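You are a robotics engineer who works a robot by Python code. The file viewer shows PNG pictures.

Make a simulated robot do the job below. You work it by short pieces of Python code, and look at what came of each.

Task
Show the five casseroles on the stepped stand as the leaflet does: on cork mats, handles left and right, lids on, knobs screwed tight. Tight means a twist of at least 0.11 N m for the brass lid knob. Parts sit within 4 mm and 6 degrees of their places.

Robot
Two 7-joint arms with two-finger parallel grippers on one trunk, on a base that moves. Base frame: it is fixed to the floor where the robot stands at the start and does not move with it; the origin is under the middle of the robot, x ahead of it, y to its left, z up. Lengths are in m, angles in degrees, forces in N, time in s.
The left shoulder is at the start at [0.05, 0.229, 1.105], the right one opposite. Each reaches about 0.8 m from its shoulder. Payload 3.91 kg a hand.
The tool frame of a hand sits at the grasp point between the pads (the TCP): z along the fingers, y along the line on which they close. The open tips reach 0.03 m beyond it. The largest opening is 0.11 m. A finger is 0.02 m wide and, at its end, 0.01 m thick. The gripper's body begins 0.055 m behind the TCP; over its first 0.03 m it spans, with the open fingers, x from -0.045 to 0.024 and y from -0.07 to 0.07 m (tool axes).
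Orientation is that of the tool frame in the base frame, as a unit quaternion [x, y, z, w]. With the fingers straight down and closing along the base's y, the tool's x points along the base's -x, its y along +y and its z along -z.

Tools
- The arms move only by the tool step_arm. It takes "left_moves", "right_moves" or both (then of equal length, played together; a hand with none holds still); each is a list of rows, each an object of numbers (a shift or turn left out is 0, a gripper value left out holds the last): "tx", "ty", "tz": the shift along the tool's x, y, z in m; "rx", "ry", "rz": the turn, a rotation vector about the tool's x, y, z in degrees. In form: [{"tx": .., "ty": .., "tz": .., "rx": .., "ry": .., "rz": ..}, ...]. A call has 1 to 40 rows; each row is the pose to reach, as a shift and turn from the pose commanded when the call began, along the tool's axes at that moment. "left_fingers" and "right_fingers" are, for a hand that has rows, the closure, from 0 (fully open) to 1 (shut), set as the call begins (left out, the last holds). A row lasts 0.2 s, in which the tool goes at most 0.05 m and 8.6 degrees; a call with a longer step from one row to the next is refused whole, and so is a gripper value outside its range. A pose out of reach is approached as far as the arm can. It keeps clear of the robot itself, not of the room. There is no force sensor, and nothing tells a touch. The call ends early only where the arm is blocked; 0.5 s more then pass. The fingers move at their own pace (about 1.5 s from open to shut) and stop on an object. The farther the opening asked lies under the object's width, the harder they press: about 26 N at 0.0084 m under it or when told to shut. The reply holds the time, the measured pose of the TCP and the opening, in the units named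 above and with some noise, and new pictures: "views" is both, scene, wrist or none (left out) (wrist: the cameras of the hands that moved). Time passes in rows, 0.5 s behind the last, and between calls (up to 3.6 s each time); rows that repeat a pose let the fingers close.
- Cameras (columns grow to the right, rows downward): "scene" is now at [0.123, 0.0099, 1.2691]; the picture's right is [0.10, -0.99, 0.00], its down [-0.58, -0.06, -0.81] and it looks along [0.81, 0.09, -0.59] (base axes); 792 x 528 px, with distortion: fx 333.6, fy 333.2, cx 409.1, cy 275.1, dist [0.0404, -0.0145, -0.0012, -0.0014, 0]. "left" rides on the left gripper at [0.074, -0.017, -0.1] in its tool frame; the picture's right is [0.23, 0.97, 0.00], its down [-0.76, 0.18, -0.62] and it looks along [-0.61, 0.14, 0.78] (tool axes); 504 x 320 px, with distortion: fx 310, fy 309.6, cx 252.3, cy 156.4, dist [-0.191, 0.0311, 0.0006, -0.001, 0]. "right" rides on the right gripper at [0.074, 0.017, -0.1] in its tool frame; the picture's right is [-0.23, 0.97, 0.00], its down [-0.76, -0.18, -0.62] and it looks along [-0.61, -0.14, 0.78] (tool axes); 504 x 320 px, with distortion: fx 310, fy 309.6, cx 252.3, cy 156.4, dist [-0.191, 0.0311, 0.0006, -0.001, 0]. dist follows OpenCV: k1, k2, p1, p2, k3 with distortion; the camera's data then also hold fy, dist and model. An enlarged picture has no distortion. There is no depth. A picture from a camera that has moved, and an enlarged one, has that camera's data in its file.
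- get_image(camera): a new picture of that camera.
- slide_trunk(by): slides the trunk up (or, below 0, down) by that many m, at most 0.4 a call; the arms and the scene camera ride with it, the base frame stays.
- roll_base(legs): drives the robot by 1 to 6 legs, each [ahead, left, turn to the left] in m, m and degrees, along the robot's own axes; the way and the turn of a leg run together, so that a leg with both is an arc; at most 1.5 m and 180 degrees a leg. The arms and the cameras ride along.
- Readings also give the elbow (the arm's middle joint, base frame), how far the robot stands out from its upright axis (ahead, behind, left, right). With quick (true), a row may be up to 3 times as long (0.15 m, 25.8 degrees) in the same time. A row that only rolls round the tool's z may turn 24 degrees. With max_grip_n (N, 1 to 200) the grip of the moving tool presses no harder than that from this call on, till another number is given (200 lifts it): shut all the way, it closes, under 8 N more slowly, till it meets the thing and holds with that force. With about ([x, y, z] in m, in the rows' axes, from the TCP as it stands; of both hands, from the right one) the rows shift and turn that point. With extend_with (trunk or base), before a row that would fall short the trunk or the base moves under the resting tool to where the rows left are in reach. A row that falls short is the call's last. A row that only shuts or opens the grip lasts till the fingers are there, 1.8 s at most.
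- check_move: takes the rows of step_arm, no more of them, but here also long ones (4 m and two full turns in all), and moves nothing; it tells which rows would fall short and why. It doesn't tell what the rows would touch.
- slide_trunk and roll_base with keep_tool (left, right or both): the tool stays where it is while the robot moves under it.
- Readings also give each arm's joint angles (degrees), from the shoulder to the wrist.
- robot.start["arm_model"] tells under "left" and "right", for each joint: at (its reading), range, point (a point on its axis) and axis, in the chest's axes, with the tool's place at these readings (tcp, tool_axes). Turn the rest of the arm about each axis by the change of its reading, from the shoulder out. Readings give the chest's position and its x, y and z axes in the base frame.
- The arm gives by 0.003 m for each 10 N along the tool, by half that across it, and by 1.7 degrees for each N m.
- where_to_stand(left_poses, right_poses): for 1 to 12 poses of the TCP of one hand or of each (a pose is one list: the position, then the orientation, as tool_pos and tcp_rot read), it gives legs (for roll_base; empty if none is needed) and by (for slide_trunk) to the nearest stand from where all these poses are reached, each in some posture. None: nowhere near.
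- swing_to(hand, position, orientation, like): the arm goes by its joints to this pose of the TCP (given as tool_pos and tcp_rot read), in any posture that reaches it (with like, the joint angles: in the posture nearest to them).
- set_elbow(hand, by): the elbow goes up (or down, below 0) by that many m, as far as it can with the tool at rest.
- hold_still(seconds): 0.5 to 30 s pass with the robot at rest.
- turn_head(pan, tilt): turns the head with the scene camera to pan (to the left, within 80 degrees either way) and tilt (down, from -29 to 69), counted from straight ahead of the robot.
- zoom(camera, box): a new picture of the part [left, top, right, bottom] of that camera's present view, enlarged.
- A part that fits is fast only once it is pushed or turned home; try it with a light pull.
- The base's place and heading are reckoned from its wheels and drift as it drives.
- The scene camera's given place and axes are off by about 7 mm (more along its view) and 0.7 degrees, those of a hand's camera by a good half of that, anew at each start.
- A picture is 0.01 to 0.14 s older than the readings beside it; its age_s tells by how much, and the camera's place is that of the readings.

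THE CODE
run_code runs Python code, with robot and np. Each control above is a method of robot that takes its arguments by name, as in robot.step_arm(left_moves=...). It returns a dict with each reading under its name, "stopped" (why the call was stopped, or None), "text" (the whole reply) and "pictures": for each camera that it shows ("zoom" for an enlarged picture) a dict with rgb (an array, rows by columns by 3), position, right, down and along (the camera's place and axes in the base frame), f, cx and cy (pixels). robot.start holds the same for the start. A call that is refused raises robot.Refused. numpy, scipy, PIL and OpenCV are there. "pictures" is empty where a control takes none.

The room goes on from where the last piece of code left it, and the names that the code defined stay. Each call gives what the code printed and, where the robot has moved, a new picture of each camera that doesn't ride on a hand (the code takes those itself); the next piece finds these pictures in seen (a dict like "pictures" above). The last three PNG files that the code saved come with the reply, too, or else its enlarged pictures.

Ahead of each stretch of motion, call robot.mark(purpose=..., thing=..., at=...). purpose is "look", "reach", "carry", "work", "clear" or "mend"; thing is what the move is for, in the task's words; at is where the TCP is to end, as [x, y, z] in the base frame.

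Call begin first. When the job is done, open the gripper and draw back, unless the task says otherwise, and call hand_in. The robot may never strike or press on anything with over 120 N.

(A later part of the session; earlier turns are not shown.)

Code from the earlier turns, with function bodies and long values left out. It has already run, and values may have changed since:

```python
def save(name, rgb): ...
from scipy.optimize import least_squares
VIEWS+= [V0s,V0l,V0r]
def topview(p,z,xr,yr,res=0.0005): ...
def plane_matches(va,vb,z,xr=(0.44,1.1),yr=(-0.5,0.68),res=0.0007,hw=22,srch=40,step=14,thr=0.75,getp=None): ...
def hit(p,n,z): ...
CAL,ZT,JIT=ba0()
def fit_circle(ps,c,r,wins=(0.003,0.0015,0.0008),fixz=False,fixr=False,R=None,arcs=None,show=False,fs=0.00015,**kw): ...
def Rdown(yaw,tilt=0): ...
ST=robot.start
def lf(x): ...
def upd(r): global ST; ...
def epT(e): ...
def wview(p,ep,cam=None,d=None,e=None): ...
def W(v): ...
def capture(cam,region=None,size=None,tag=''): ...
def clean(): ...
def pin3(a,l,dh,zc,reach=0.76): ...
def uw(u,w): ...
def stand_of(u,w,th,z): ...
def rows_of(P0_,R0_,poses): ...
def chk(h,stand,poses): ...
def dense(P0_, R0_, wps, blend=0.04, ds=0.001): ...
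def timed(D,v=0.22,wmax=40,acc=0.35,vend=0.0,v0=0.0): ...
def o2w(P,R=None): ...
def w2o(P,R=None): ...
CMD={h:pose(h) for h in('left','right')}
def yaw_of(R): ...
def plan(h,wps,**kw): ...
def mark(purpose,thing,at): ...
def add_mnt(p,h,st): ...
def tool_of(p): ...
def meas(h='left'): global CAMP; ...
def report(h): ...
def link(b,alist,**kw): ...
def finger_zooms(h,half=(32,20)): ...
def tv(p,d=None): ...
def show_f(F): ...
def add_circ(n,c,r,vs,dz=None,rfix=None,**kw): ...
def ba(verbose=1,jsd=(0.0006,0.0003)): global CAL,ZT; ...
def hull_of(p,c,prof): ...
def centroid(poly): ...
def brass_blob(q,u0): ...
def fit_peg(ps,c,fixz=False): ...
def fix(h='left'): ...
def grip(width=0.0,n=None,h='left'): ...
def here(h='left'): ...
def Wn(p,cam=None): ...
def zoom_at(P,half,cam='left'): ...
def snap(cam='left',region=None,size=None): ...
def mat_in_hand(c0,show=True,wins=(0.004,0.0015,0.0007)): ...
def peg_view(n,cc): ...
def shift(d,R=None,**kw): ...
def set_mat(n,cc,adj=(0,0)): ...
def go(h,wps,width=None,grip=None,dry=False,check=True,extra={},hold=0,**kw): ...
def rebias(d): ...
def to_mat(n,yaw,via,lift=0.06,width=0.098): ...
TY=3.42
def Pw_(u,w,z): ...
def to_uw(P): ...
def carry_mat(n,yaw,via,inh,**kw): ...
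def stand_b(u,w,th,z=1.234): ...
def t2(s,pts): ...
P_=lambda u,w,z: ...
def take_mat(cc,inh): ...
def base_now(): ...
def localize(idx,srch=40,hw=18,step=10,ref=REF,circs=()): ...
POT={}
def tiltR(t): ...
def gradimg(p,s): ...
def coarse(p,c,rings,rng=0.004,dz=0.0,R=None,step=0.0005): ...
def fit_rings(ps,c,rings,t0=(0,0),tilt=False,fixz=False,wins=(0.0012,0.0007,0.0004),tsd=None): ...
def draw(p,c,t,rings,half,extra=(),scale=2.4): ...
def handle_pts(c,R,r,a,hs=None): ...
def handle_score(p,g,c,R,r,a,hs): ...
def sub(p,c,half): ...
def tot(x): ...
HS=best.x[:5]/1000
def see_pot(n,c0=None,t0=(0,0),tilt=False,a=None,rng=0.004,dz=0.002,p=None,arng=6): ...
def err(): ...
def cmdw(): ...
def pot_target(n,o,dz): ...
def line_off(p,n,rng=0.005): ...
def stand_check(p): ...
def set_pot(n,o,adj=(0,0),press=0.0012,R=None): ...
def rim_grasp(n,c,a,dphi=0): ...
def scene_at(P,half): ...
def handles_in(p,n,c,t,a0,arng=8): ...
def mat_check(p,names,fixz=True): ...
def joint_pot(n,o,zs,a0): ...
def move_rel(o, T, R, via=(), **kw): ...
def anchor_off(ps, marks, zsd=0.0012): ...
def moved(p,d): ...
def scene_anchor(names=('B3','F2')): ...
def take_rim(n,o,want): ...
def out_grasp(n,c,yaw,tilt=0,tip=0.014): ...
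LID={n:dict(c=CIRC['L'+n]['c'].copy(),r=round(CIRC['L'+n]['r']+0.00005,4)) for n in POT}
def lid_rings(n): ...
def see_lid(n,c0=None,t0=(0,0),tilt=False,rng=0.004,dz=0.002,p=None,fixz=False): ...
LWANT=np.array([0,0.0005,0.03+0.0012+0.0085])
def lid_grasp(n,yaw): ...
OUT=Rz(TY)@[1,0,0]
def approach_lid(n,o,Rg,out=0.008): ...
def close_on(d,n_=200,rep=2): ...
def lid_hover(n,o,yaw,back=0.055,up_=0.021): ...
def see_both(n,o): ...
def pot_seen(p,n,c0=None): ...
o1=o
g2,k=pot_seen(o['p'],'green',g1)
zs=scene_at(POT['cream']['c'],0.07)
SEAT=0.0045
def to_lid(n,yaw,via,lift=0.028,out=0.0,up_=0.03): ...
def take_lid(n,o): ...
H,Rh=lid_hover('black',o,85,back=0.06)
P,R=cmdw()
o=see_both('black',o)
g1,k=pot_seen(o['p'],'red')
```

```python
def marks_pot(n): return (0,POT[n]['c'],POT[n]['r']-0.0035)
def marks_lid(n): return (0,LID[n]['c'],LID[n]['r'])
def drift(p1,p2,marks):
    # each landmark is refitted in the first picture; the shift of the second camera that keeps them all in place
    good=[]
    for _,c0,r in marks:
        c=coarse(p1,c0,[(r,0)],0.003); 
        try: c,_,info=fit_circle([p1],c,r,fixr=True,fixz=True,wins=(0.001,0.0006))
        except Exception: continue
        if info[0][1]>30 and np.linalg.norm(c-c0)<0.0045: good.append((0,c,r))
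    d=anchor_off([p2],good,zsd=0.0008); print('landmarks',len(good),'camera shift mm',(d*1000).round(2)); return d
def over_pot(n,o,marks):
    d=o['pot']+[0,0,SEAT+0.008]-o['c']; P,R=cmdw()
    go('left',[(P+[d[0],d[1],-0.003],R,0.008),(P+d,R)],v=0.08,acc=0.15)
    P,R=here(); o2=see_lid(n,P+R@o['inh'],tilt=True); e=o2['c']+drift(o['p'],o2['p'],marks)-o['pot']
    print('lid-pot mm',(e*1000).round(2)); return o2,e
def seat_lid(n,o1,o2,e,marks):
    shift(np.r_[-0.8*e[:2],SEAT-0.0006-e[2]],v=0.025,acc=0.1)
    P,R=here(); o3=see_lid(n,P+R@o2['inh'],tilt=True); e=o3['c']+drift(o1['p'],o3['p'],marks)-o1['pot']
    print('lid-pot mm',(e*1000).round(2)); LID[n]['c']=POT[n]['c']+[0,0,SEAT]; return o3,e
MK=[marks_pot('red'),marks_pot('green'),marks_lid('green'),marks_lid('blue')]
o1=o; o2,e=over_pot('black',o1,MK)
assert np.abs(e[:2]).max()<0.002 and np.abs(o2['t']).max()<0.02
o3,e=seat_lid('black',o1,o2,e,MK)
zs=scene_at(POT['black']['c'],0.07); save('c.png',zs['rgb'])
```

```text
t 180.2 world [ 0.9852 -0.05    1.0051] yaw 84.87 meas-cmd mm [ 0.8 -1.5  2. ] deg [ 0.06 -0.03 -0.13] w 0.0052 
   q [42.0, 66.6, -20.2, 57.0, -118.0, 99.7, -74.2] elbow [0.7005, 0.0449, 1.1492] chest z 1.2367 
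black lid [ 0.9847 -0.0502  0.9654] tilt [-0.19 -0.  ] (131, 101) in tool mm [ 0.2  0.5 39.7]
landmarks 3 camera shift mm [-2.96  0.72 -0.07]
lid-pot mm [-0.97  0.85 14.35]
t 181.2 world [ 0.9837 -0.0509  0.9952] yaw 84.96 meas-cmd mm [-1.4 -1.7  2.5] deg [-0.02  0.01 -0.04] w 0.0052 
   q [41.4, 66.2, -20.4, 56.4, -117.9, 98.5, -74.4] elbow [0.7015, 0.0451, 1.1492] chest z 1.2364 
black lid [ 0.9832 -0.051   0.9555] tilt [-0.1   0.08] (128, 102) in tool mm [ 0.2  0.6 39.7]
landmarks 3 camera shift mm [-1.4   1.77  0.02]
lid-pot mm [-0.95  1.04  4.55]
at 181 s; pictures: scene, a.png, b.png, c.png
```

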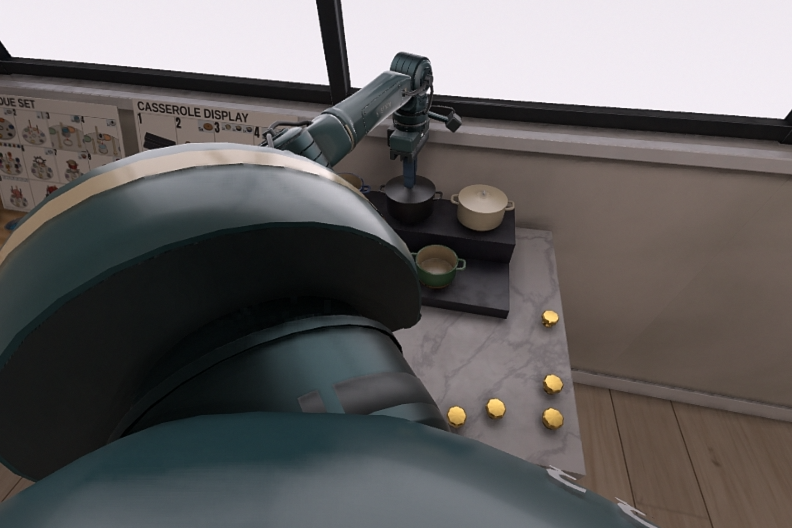

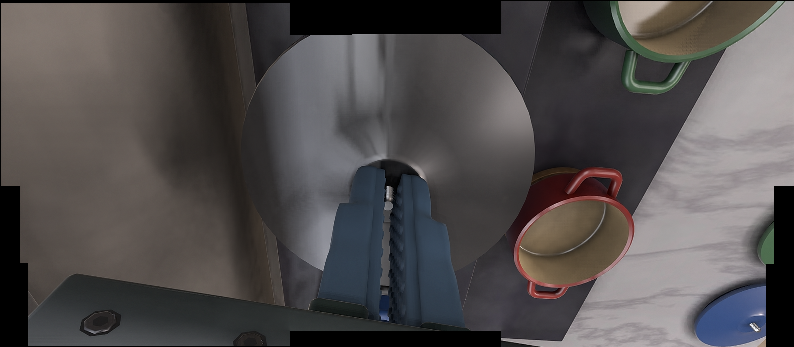

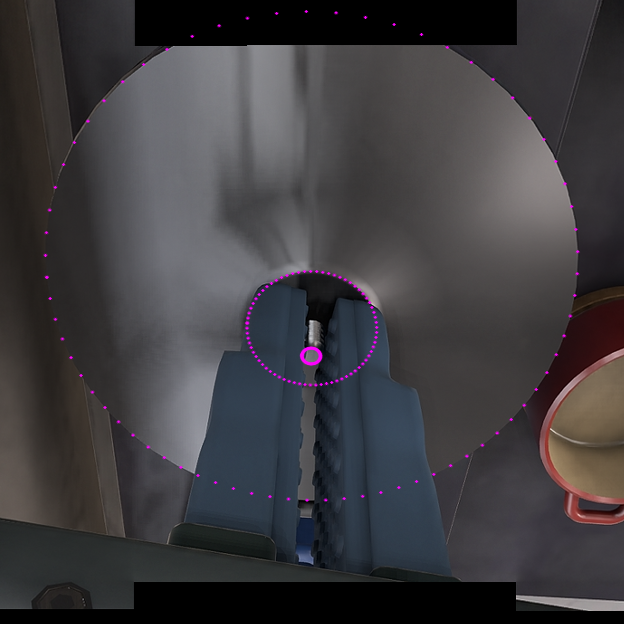

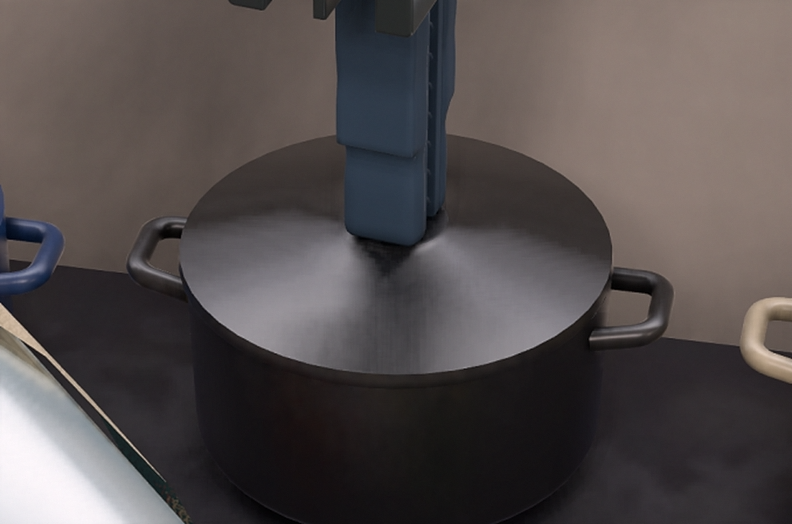

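```python
o=to_lid('blue',80,[(Pw_(0.33,0.0,1.01),Rdown(83),0.08)],up_=0.04,out=0.01)
o=take_lid('blue',o)
H,Rh=lid_hover('blue',o,80,back=0.055); P,R=cmdw()
go('left',[(P+[0,0,0.03],R,0.022),(Pw_(0.29,0.095,H[2]),Rh,0.08),(H,Rh)],v=0.2,acc=0.3)
o=see_both('blue',o)
```

```text
t 186.9 world [0.5586 0.1388 0.8513] yaw 79.94 meas-cmd mm [ 0.5 -0.3  1.3] deg [ 0.14 -0.11 -0.06] w 0.0301 
   q [-17.8, 111.0, -91.5, 122.9, -59.2, -22.4, -89.6] elbow [0.6577, 0.1034, 1.3223] chest z 1.2341 
blue lid [0.5589 0.1392 0.8101] tilt [0. 0.] (183, 155) in tool mm [-0.3 -0.2 41.2]
t 187.6 world [0.5581 0.1384 0.8505] yaw 79.81 meas-cmd mm [-0.7 -0.9  2. ] deg [ 0.2  -0.07 -0.19] w 0.0053 
   q [-17.7, 110.7, -91.4, 122.6, -59.1, -22.2, -89.6] elbow [0.6574, 0.1079, 1.3225] chest z 1.2341 
blue lid [0.5576 0.1386 0.8106] tilt [ 0.04 -0.01] (141, 121) in tool mm [ 0.1  0.5 39.8]
t 190.8 world [0.9216 0.1103 1.0079] yaw 79.98 meas-cmd mm [ 0.9 -0.2 -1.4] deg [ 0.16 -0.01 -0.02] w 0.0051 
   q [-55.3, 136.6, -58.9, 66.7, -143.7, -57.6, 38.0] elbow [0.721, -0.0514, 1.346] chest z 1.2328 
blue lid [0.9211 0.1104 0.9681] tilt [-0.09 -0.  ] (152, 130) in tool mm [ 0.1  0.6 39.8]
pot [0.9753 0.1134 0.9434] seen-map [ 0.2 -0.4 -0.6] (153, 130)
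at 191 s; pictures: scene, a.png, b.png, c.png
```

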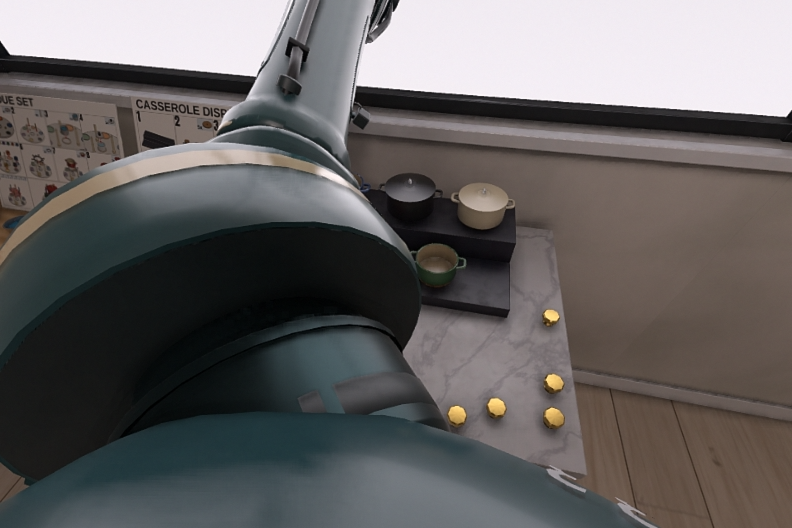

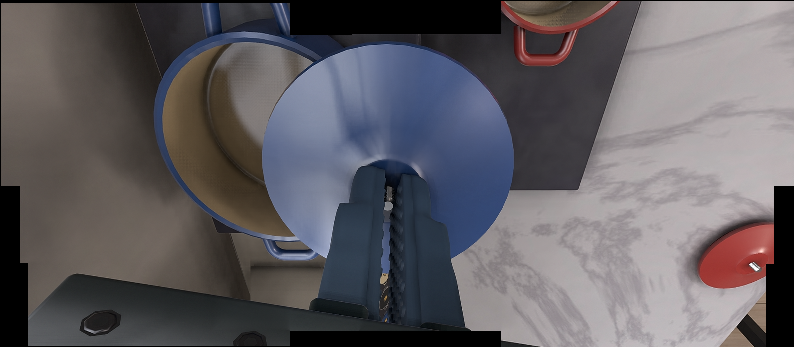

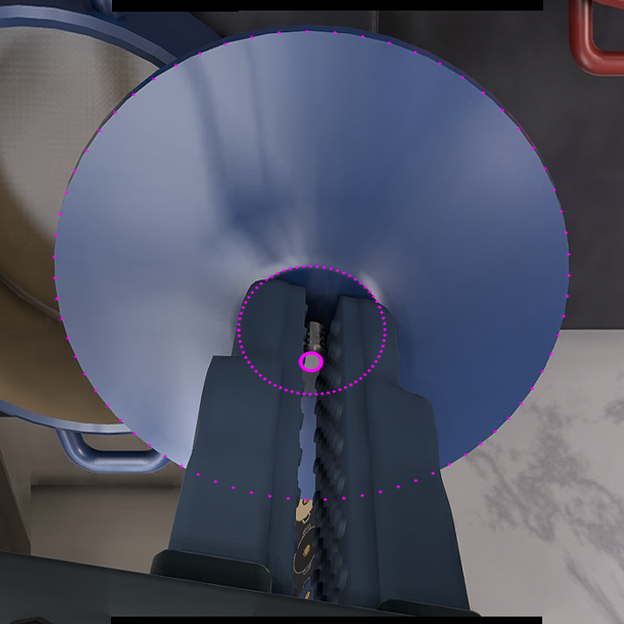

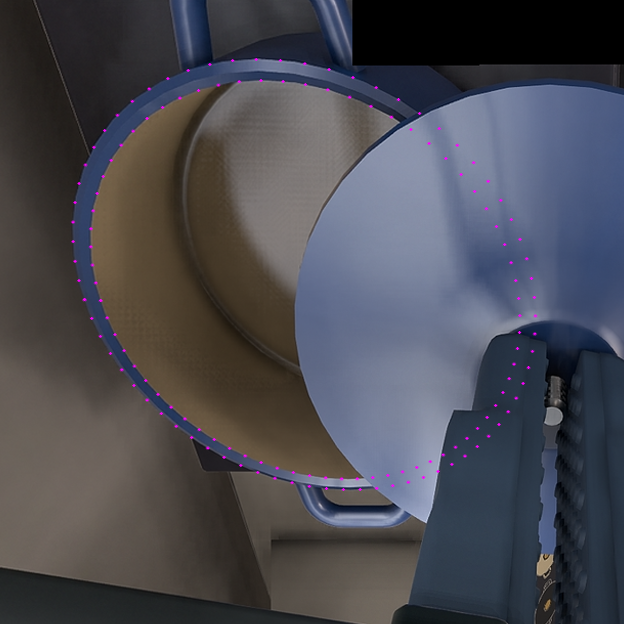

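```python
_ring_drift=drift
def marble_drift(p1,p2):
    M=plane_matches(p1,p2,ZT,getp=lambda v:v,srch=10,hw=18,step=9,thr=0.85)
    if len(M)<15: return None
    X=hit(p1,M[:,:2],ZT); f=lambda d:np.r_[(hit(moved(p2,d),M[:,2:4],ZT)-X)[:,:2].ravel(),d[2]/0.001*0.0006]
    s=least_squares(f,np.zeros(3),loss='cauchy',f_scale=0.0003,x_scale=0.001); print('marble',len(M),'camera shift mm',(s.x*1000).round(2),'res',np.median(np.abs(s.fun))*1000); return s.x
def drift(p1,p2,marks):
    return _ring_drift(p1,p2,marks) if marks else marble_drift(p1,p2)
o1=o; o2,e=over_pot('blue',o1,None)
assert np.abs(e[:2]).max()<0.002 and np.abs(o2['t']).max()<0.02
o3,e=seat_lid('blue',o1,o2,e,None)
```

```text
t 192.5 world [0.975  0.1129 0.998 ] yaw 79.97 meas-cmd mm [-0.  -0.7  0.8] deg [ 0.19  0.07 -0.03] w 0.0051 
   q [-66.2, 127.3, -46.9, 42.6, -150.8, -66.2, 48.7] elbow [0.7281, -0.0206, 1.288] chest z 1.2333 
blue lid [0.9743 0.113  0.9582] tilt [-0.13  0.08] (146, 123) in tool mm [ 0.2  0.5 39.7]
marble 825 camera shift mm [ 0.68  0.39 -3.12] res 0.09220725693320775
lid-pot mm [-0.31 -0.05 11.71]
t 193.4 world [0.9758 0.1136 0.9912] yaw 79.81 meas-cmd mm [ 0.6 -0.1  1.9] deg [ 0.09 -0.11 -0.19] w 0.0051 
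   q [-66.1, 125.9, -43.4, 41.8, -154.8, -65.3, 50.1] elbow [0.7299, -0.0137, 1.2884] chest z 1.2329 
blue lid [0.9753 0.1135 0.9515] tilt [-0.2  -0.03] (153, 122) in tool mm [ 0.2  0.5 39.7]
marble 772 camera shift mm [ 0.19 -0.75 -1.75] res 0.12187448809486412
lid-pot mm [ 0.2  -0.63  6.36]
at 193 s; pictures: scene, a.png, b.png
```

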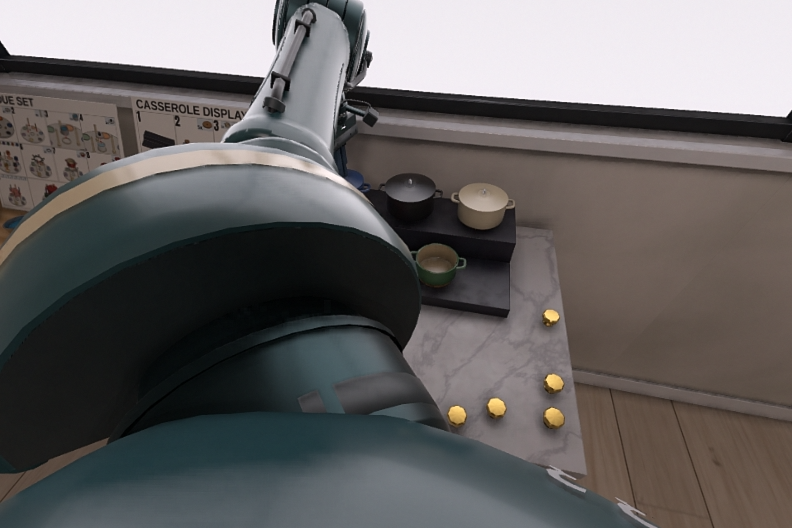

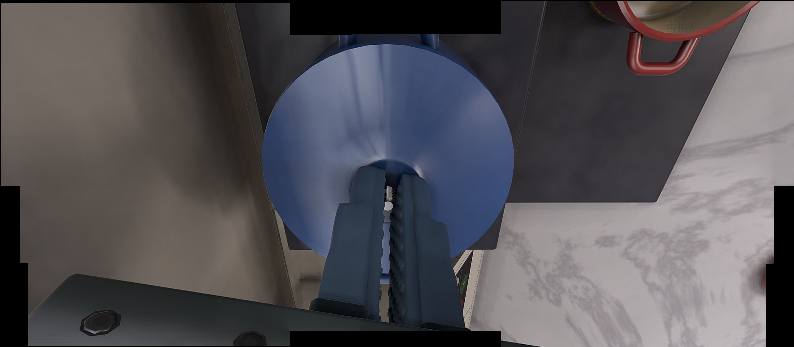

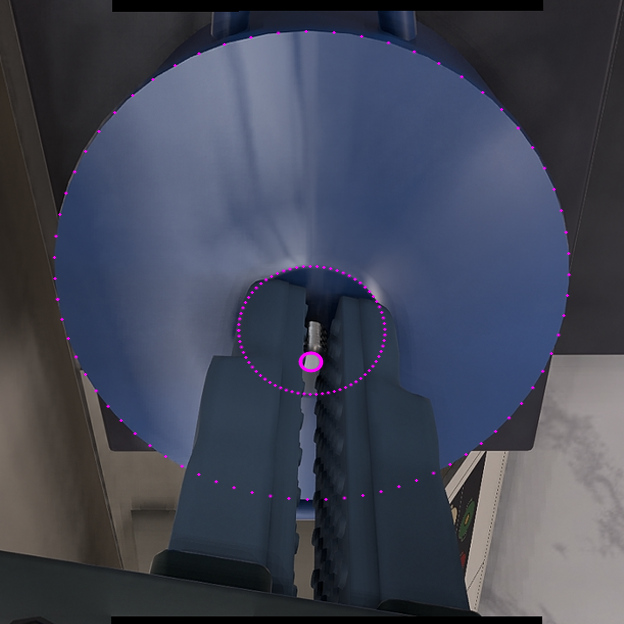

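```python
for oo in (o1,o2,o3): stand_check(oo['p'])
def handle_fit3(p,n,c0,a):
    q,g=sub(p,c0,0.11); best=(-1,None)
    for dz in np.arange(-0.005,0.0051,0.0005):
        for dx in np.arange(-0.003,0.0031,0.0005):
            for dy in np.arange(-0.003,0.0031,0.0005):
                s=handle_score(q,g,c0+[dx,dy,dz],np.eye(3),POT[n]['r'],a,HS)
                if s>best[0]: best=(s,np.array([dx,dy,dz]))
    return best
for oo in (o1,o2,o3): print(handle_fit3(oo['p'],'red',POT['red']['c'],TY))
z=zoom_at(o3['c']+o3['R']@[0.045,-0.01,0.005],0.035); save('c.png',np.clip((z['rgb']/255.)**0.55*255,0,255))
zs=scene_at(POT['blue']['c']+[0,-0.04,0],0.04); save('b.png',np.clip((zs['rgb']/255.)**0.6*255,0,255))
```

```text
{'bf': (0.8, 1.9, 48), 'bb': (-1.4, 3.3, 54), 'bl': (3.7, 1.9, 200), 'ff': (1.1, 11.6, 52), 'fl': (0.6, 6.7, 200)}
{'bf': (-1.2, 4.1, 55), 'bb': (-1.6, 5.1, 55), 'bl': (2.3, 1.7, 200), 'ff': (-1.2, 11.5, 53), 'fl': (2.0, 15.3, 200)}
{'bf': (-0.7, 8.3, 55), 'bb': (4.4, 5.9, 55), 'bl': (2.5, 3.0, 200), 'ff': (-0.4, 9.8, 53), 'fl': (2.8, 16.0, 200)}
(np.float32(4.9534187), array([-0.0015,  0.0005, -0.005 ]))
(np.float32(4.668468), array([-0.0015, -0.001 ,  0.0005]))
(np.float32(4.4936905), array([-0.001 , -0.0005,  0.0005]))
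at 193 s; pictures: c.png, b.png
```

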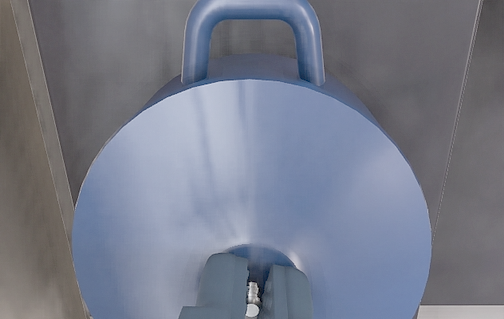

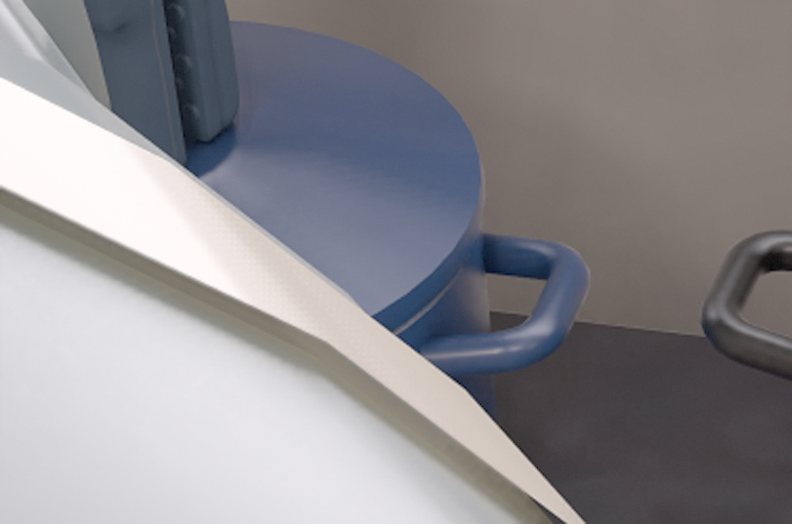

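```python
shift(np.array([0,0.0003,-0.0024]),v=0.02,acc=0.1)
P,R=here(); o4=see_lid('blue',P+R@o3['inh'],tilt=True); print((o4['c']+marble_drift(o1['p'],o4['p'])-o1['pot'])*1000)
zs=scene_at(POT['blue']['c']+[0,-0.04,0],0.04); save('b.png',np.clip((zs['rgb']/255.)**0.6*255,0,255))
```

```text
t 198.4 world [0.9757 0.1144 0.9887] yaw 79.85 meas-cmd mm [0.5 0.4 1.7] deg [ 0.27  0.07 -0.15] w 0.0051 
   q [-66.3, 125.8, -43.3, 41.8, -154.7, -65.1, 50.1] elbow [0.7302, -0.0133, 1.2857] chest z 1.2329 
blue lid [0.9751 0.1145 0.9489] tilt [0.02 0.18] (152, 125) in tool mm [ 0.2  0.5 39.7]
marble 759 camera shift mm [-0.53 -1.06 -2.56] res 0.1071662446004984
[-0.7262 -0.0004  2.9581]
at 198 s; pictures: scene, a.png, b.png
```

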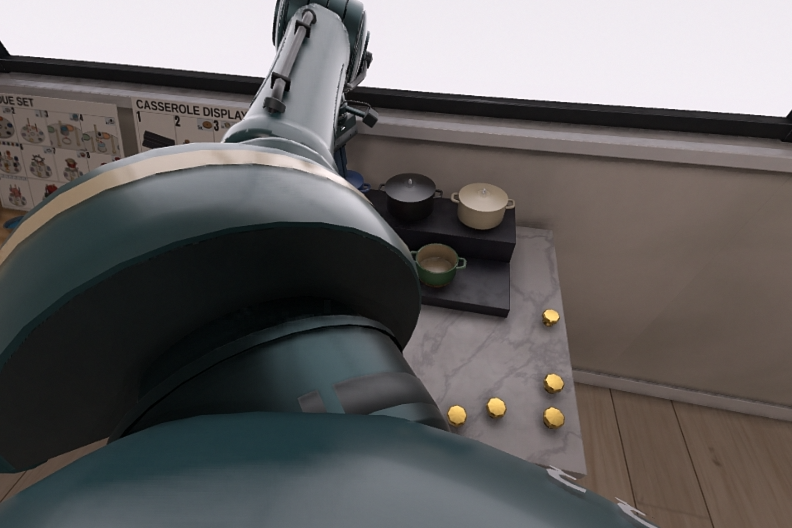

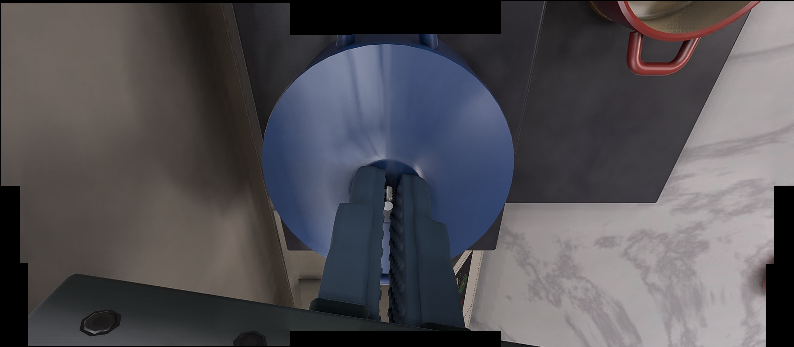

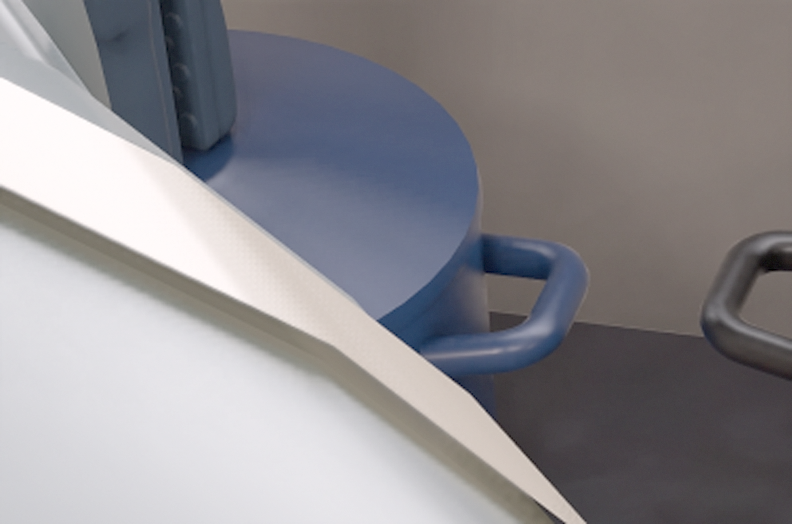

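```python
LID['blue']['c']=POT['blue']['c']+[0,0,SEAT]
P,R=cmdw()
def seq(pts):
    P0_,R0_=CMD['left']; return robot.check_move(left_moves=rows_of(P0_,R0_,[w2o(p_,Rdown(y)) for p_,y in pts]))['text']
for yr in (80,100,130):
  Tr,_=lid_grasp('red',yr); Tn,_=lid_grasp('green',80)
  print(yr,seq([(P+[0,0,0.028],80),(Pw_(0.3,0.16,1.0),(80+yr)/2),(Tr+[0,0,0.04],yr),(Tr,yr),(Tr+[0,0,0.04],yr),(Pw_(0.29,0.005,0.94),85),(Pw_(0.342,0.005,0.92),85),(Pw_(0.342,0.005,0.945),85),(Tn+[0,0,0.035],80),(Tn,80),(Tn+[0,0,0.02],80),(Pw_(0.29,-0.165,0.945),85),(Pw_(0.342,-0.165,0.925),85)]))
```

```text
80 every row is in reach
100 every row is in reach
130 every row is in reach
at 198 s; pictures: scene
```

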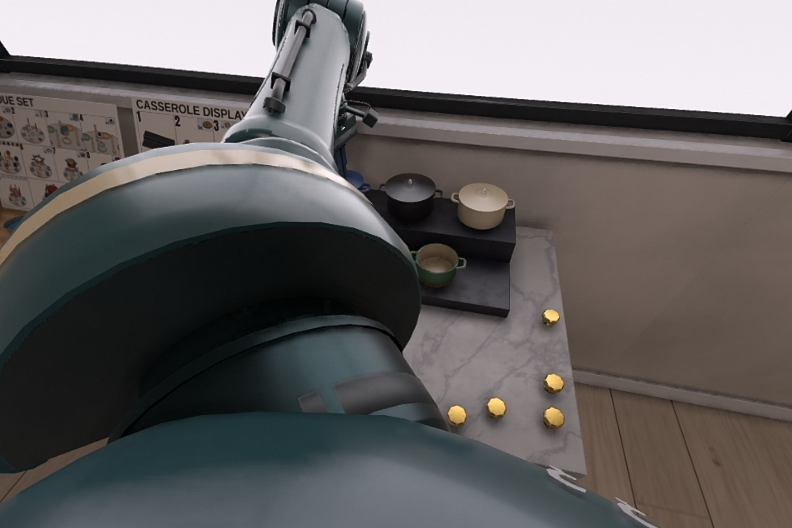

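```python
o=to_lid('red',85,[(Pw_(0.33,0.14,1.0),Rdown(82),0.08)],up_=0.04)
o=take_lid('red',o)
H,Rh=lid_hover('red',o,85,back=0.048); P,R=cmdw()
go('left',[(P+[0,0,0.035],R,0.025),(Pw_(0.215,0.04,H[2]+0.002),Rh,0.06),(H,Rh)],v=0.2,acc=0.3)
o=see_both('red',o)
```

```text
t 202.9 world [0.5509 0.2636 0.8498] yaw 84.93 meas-cmd mm [ 0.2 -0.5 -0.3] deg [-0.06  0.28 -0.07] w 0.0301 
   q [22.8, 110.4, -134.5, 99.6, -117.7, -21.7, -36.9] elbow [0.6001, 0.1566, 1.3156] chest z 1.2332 
red lid [0.5502 0.2634 0.8096] tilt [0. 0.] (179, 151) in tool mm [ 0.2  0.5 40.2]
t 204.1 world [0.5507 0.2636 0.8497] yaw 84.92 meas-cmd mm [-0.  -0.3  0.1] deg [-0.04  0.29 -0.08] w 0.0047 
   q [22.9, 110.4, -134.6, 99.7, -117.7, -21.6, -36.9] elbow [0.6001, 0.1566, 1.3156] chest z 1.2332 
red lid [0.55   0.2635 0.8095] tilt [0.01 0.08] (153, 128) in tool mm [ 0.1  0.5 40.2]
t 207.3 world [0.7907 0.0216 0.9418] yaw 84.98 meas-cmd mm [-1.9 -1.4  0.1] deg [ 0.01  0.05 -0.02] w 0.0047 
   q [-45.8, 145.4, -50.6, 107.8, -136.1, -25.8, 31.1] elbow [0.7004, -0.0821, 1.3965] chest z 1.2328 
red lid [0.7902 0.0215 0.9017] tilt [ 0.06 -0.15] (144, 126) in tool mm [ 0.1  0.5 40.1]
pot [0.8382 0.0253 0.8761] seen-map [-1.8 -0.4  0. ] (165, 142)
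at 207 s; pictures: scene, a.png, b.png, c.png
```

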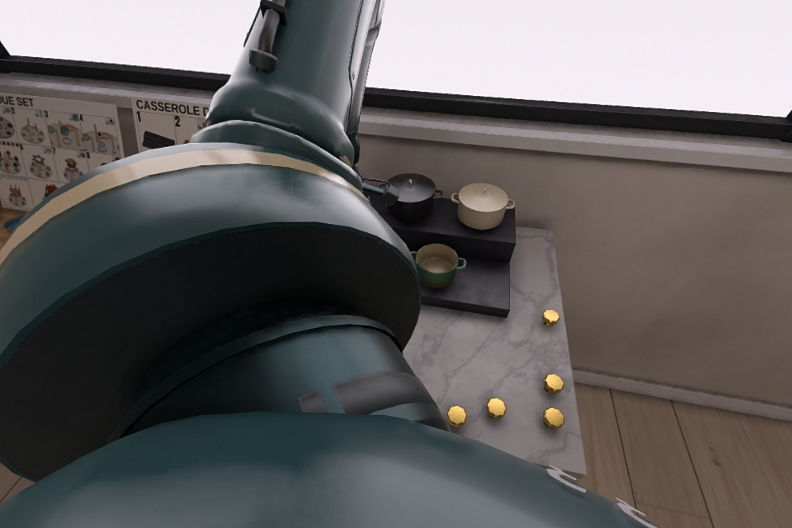

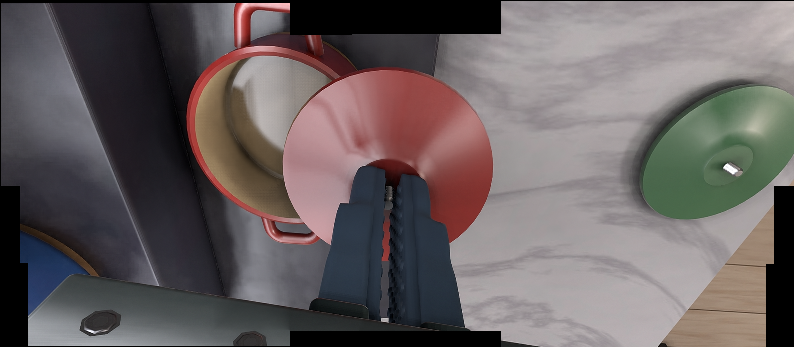

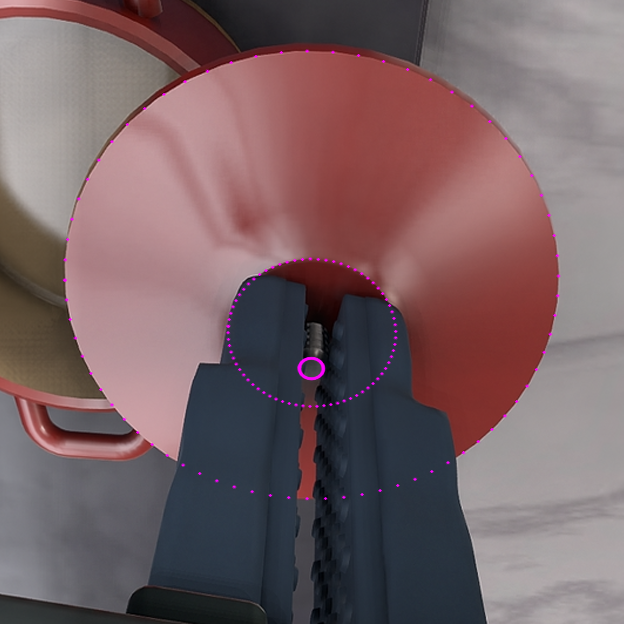

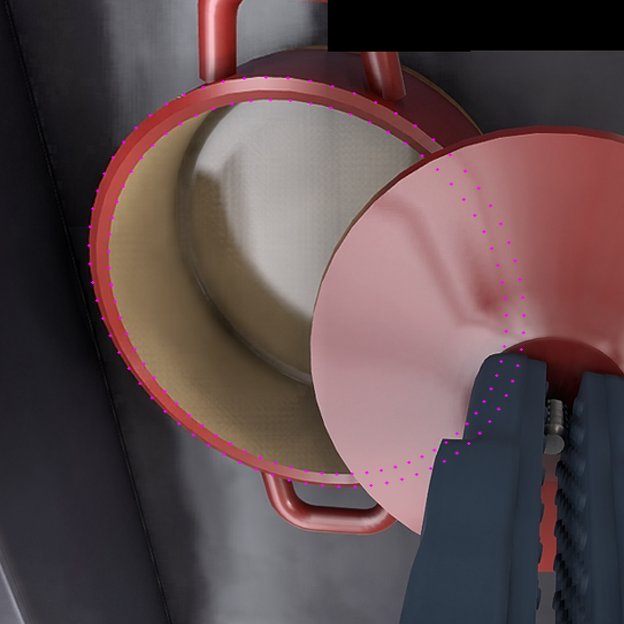

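```python
def seat_lid(n,o1,o2,e,marks):
    shift(np.r_[-0.7*e[:2],-0.0094],v=0.025,acc=0.1)
    P,R=here(); o3=see_lid(n,P+R@o2['inh'],tilt=True); e=o3['c']+drift(o1['p'],o3['p'],marks)-o1['pot']
    print('lid-pot mm',(e*1000).round(2)); LID[n]['c']=POT[n]['c']+[0,0,SEAT]
    z=zoom_at(o3['c']+o3['R']@[0.04,-0.01,0.005],0.03); save('c.png',np.clip((z['rgb']/255.)**0.6*255,0,255)); return o3,e
o1=o; o2,e=over_pot('red',o1,None)
assert np.abs(e[:2]).max()<0.002 and np.abs(o2['t']).max()<0.02
o3,e=seat_lid('red',o1,o2,e,None)
```

```text
t 209.0 world [0.8411 0.026  0.9283] yaw 85.01 meas-cmd mm [ 0.5 -0.8 -0.2] deg [0.01 0.06 0.01] w 0.0047 
   q [-52.7, 142.8, -46.9, 95.2, -140.8, -31.6, 39.2] elbow [0.713, -0.0827, 1.3654] chest z 1.2329 
red lid [0.8406 0.0259 0.8883] tilt [ 0.07 -0.06] (149, 130) in tool mm [ 0.1  0.5 40. ]
marble 345 camera shift mm [-1.51  1.21  0.2 ] res 0.06574795716699638
lid-pot mm [ 0.82  1.76 12.43]
t 210.0 world [0.8392 0.0242 0.9219] yaw 84.94 meas-cmd mm [-0.9 -1.3  2.7] deg [ 0.06  0.09 -0.06] w 0.0047 
   q [-53.9, 142.1, -45.7, 94.8, -140.5, -30.7, 39.0] elbow [0.717, -0.084, 1.3616] chest z 1.233 
red lid [0.8385 0.0241 0.8819] tilt [0.06 0.13] (150, 133) in tool mm [ 0.2  0.5 40. ]
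marble 303 camera shift mm [-0.74  1.59 -1.65] res 0.07929250384355185
lid-pot mm [-0.46  0.4   4.16]
at 210 s; pictures: scene, a.png, b.png, c.png
```

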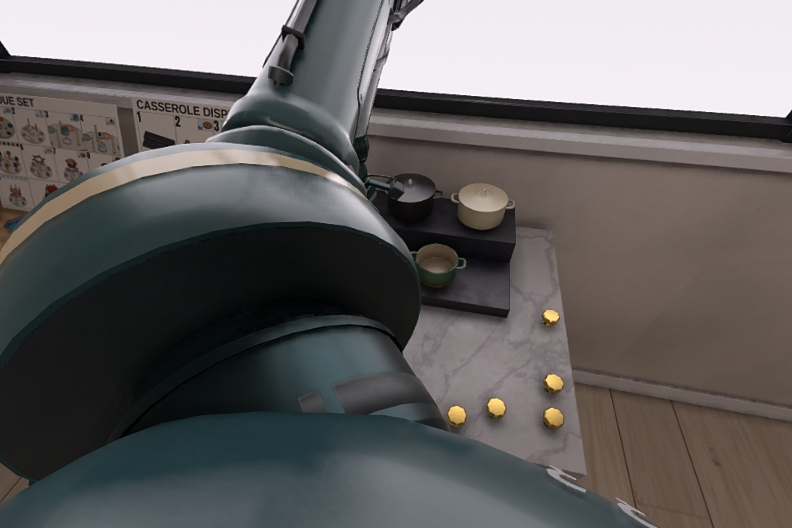

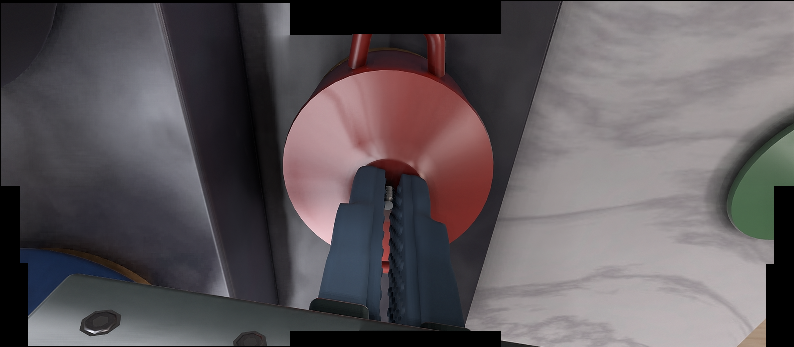

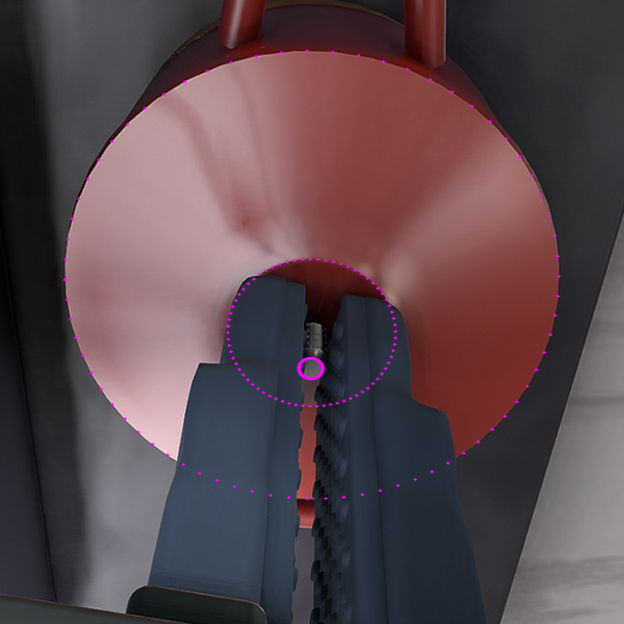

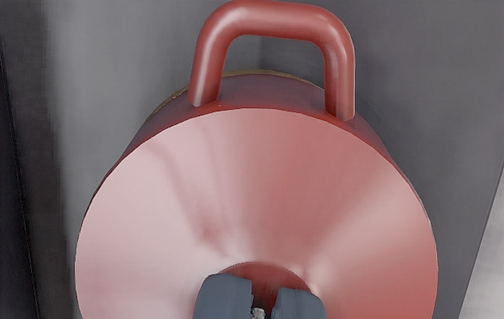

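```python
o=to_lid('green',80,[(Pw_(0.22,0.012,0.945),Rdown(83),0.06)],lift=0.025,up_=0.028,out=0.008)
o=take_lid('green',o)
H,Rh=lid_hover('green',o,85,back=0.05); P,R=cmdw()
go('left',[(P+[0,0,0.025],R,0.018),(Pw_(0.215,-0.135,H[2]),Rh,0.05),(H,Rh)],v=0.2,acc=0.3)
o=see_both('green',o)
```

```text
t 213.4 world [0.5741 0.0243 0.8497] yaw 80.01 meas-cmd mm [ 0.2  0.3 -0.3] deg [-0.09 -0.13  0.01] w 0.0299 
   q [19.5, 109.8, -100.5, 135.8, -159.9, 28.5, 12.5] elbow [0.6135, 0.1468, 1.312] chest z 1.2321 
green lid [0.5732 0.024  0.8084] tilt [0. 0.] (180, 148) in tool mm [ 0.4  0.9 41.3]
t 214.1 world [0.5736 0.0248 0.85  ] yaw 80.07 meas-cmd mm [0.1 1.1 1.6] deg [ 0.08 -0.08  0.07] w 0.0049 
   q [19.4, 109.6, -100.5, 135.7, -159.9, 28.5, 12.5] elbow [0.6147, 0.1458, 1.3126] chest z 1.2321 
green lid [0.573  0.0246 0.8104] tilt [ 0.02 -0.01] (142, 124) in tool mm [ 0.3  0.6 39.6]
t 217.0 world [ 0.8001 -0.1481  0.9453] yaw 84.86 meas-cmd mm [-0.6 -1.2  0.2] deg [ 0.    0.16 -0.14] w 0.0048 
   q [15.7, 85.5, -30.7, 109.3, -99.1, 77.5, -29.3] elbow [0.6647, 0.1171, 1.205] chest z 1.2321 
green lid [ 0.7994 -0.1483  0.9057] tilt [0.05 0.13] (148, 131) in tool mm [ 0.2  0.5 39.7]
pot [ 0.8488 -0.1451  0.8803] seen-map [-1.2 -0.9  0.3] (155, 137)
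at 217 s; pictures: scene, a.png, b.png, c.png
```

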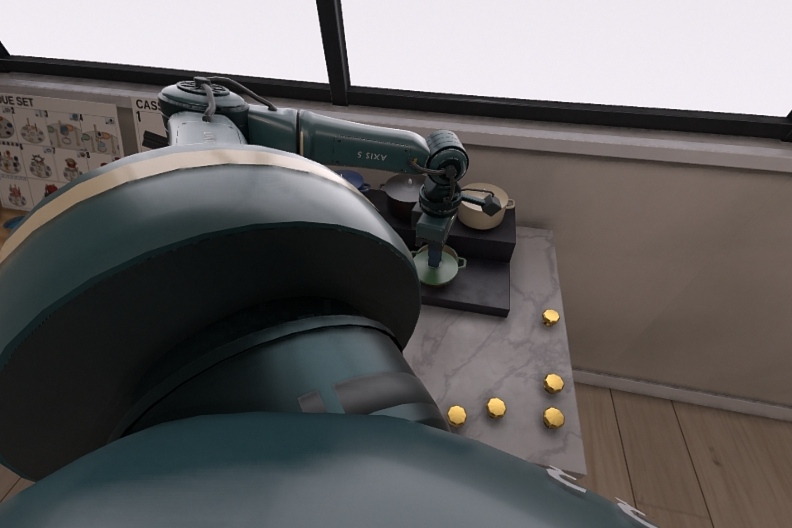

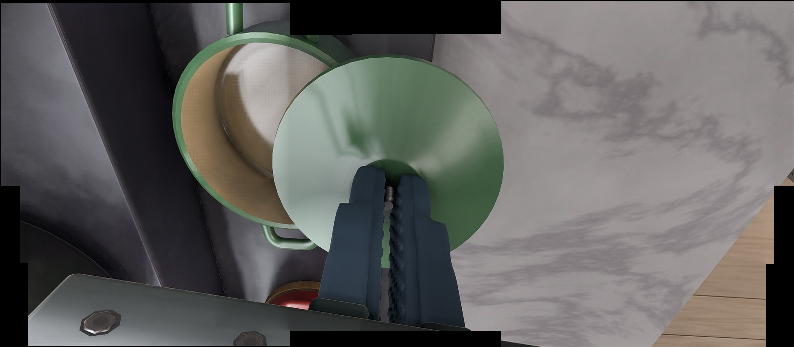

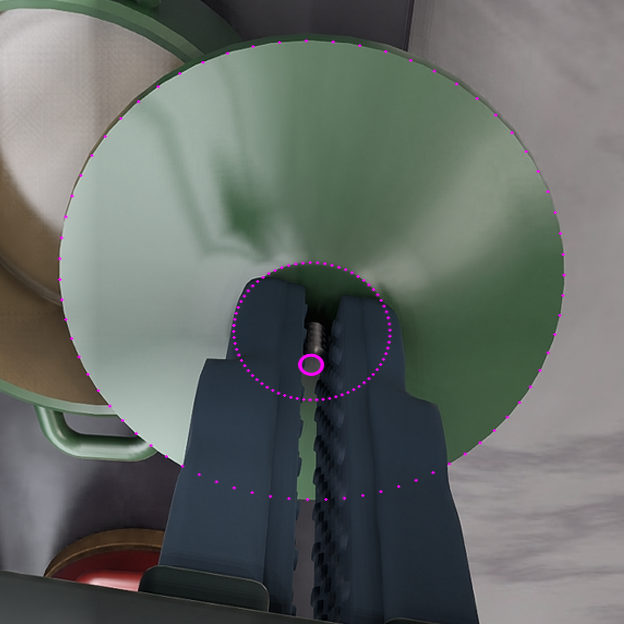

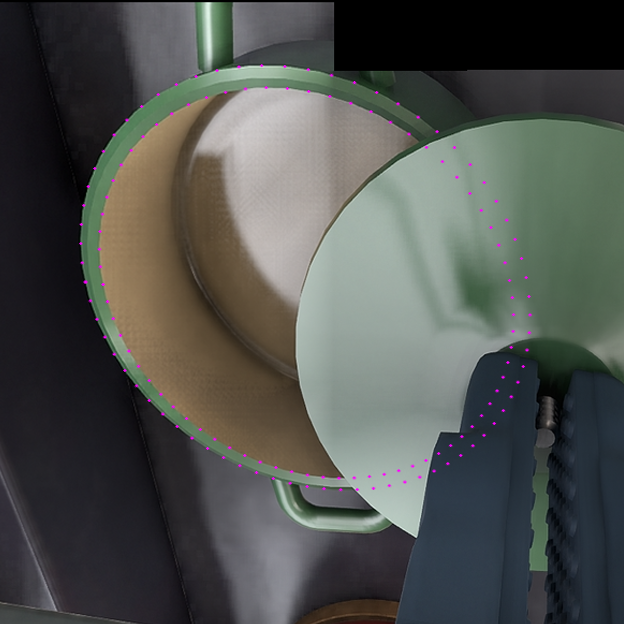

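```python
o1=o; o2,e=over_pot('green',o1,None)
assert np.abs(e[:2]).max()<0.0022 and np.abs(o2['t']).max()<0.02
o3,e=seat_lid('green',o1,o2,e,None)
zs=scene_at(POT['green']['c'],0.06); save('c.png',np.clip((zs['rgb']/255.)**0.7*255,0,255))
```

```text
t 218.8 world [ 0.8505 -0.1445  0.9306] yaw 84.89 meas-cmd mm [ 0.4 -0.8 -1.6] deg [ 0.08  0.15 -0.11] w 0.0048 
   q [23.5, 78.3, -33.9, 96.5, -101.8, 81.7, -38.3] elbow [0.6695, 0.0964, 1.1697] chest z 1.2305 
green lid [ 0.8499 -0.1447  0.8911] tilt [0.07 0.14] (146, 123) in tool mm [ 0.3  0.5 39.6]
marble 577 camera shift mm [-0.59 -0.08  1.75] res 0.07427351000455218
lid-pot mm [ 0.45  0.33 12.51]
t 219.8 world [ 0.8491 -0.1429  0.9262] yaw 84.98 meas-cmd mm [-0.7  1.   3.4] deg [ 0.08  0.23 -0.02] w 0.0048 
   q [22.8, 78.0, -34.3, 96.2, -102.2, 80.6, -38.3] elbow [0.6699, 0.0961, 1.1666] chest z 1.2305 
green lid [ 0.8484 -0.1431  0.8867] tilt [0.02 0.17] (148, 127) in tool mm [ 0.3  0.5 39.6]
marble 501 camera shift mm [-0.08 -0.93 -2.74] res 0.11850345069475132
lid-pot mm [-0.52  1.06  3.62]
at 220 s; pictures: scene, a.png, b.png, c.png
```

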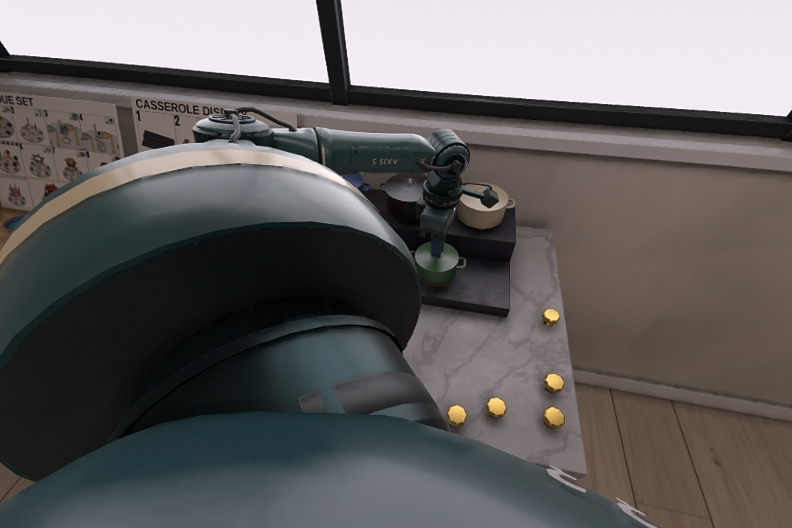

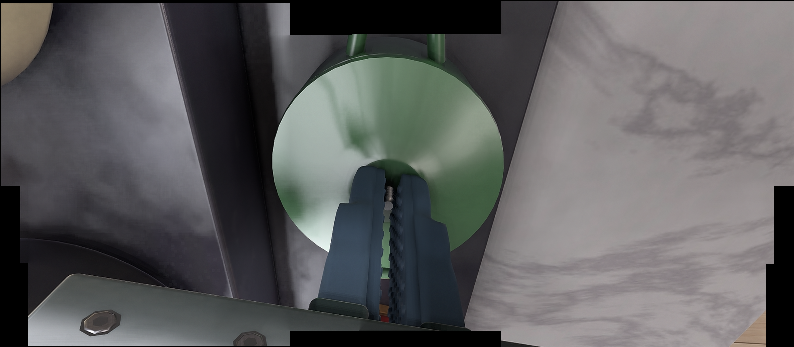

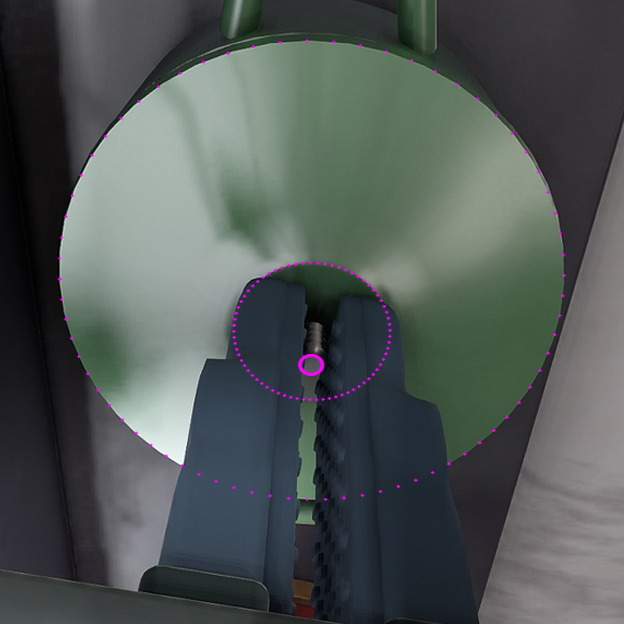

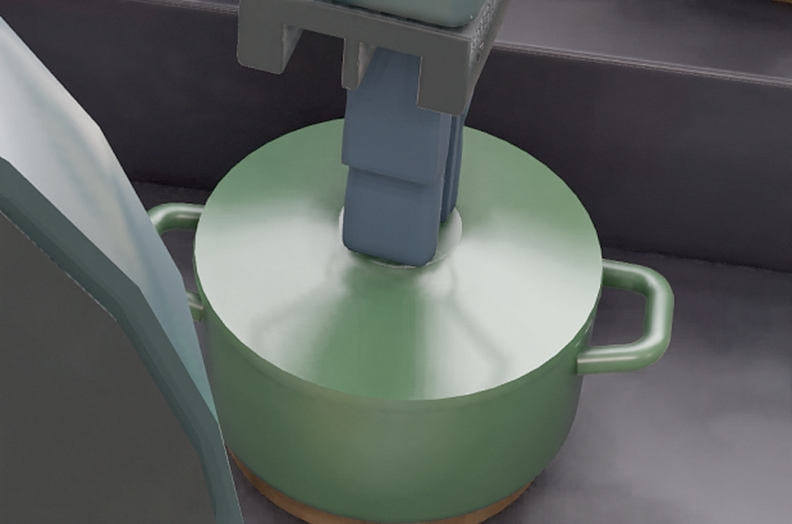

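```python
KN={}
g0={'k1':(0.5573,-0.2418),'k2':(0.587,-0.304),'k3':(0.594,-0.394),'k4':(0.6575,-0.398),'k5':(0.792,-0.396)}
rows=[]
for i in (6,2,12,13):
    pp=W(VIEWS[i]); rows.append(np.hstack([topview(pp,ZT+0.023,(x-0.026,x+0.026),(y-0.026,y+0.026),0.0002)[0][:260,:260] for x,y in g0.values()]))
clean(); save('a.png',np.vstack(rows))
```

```text
at 220 s; pictures: a.png
```

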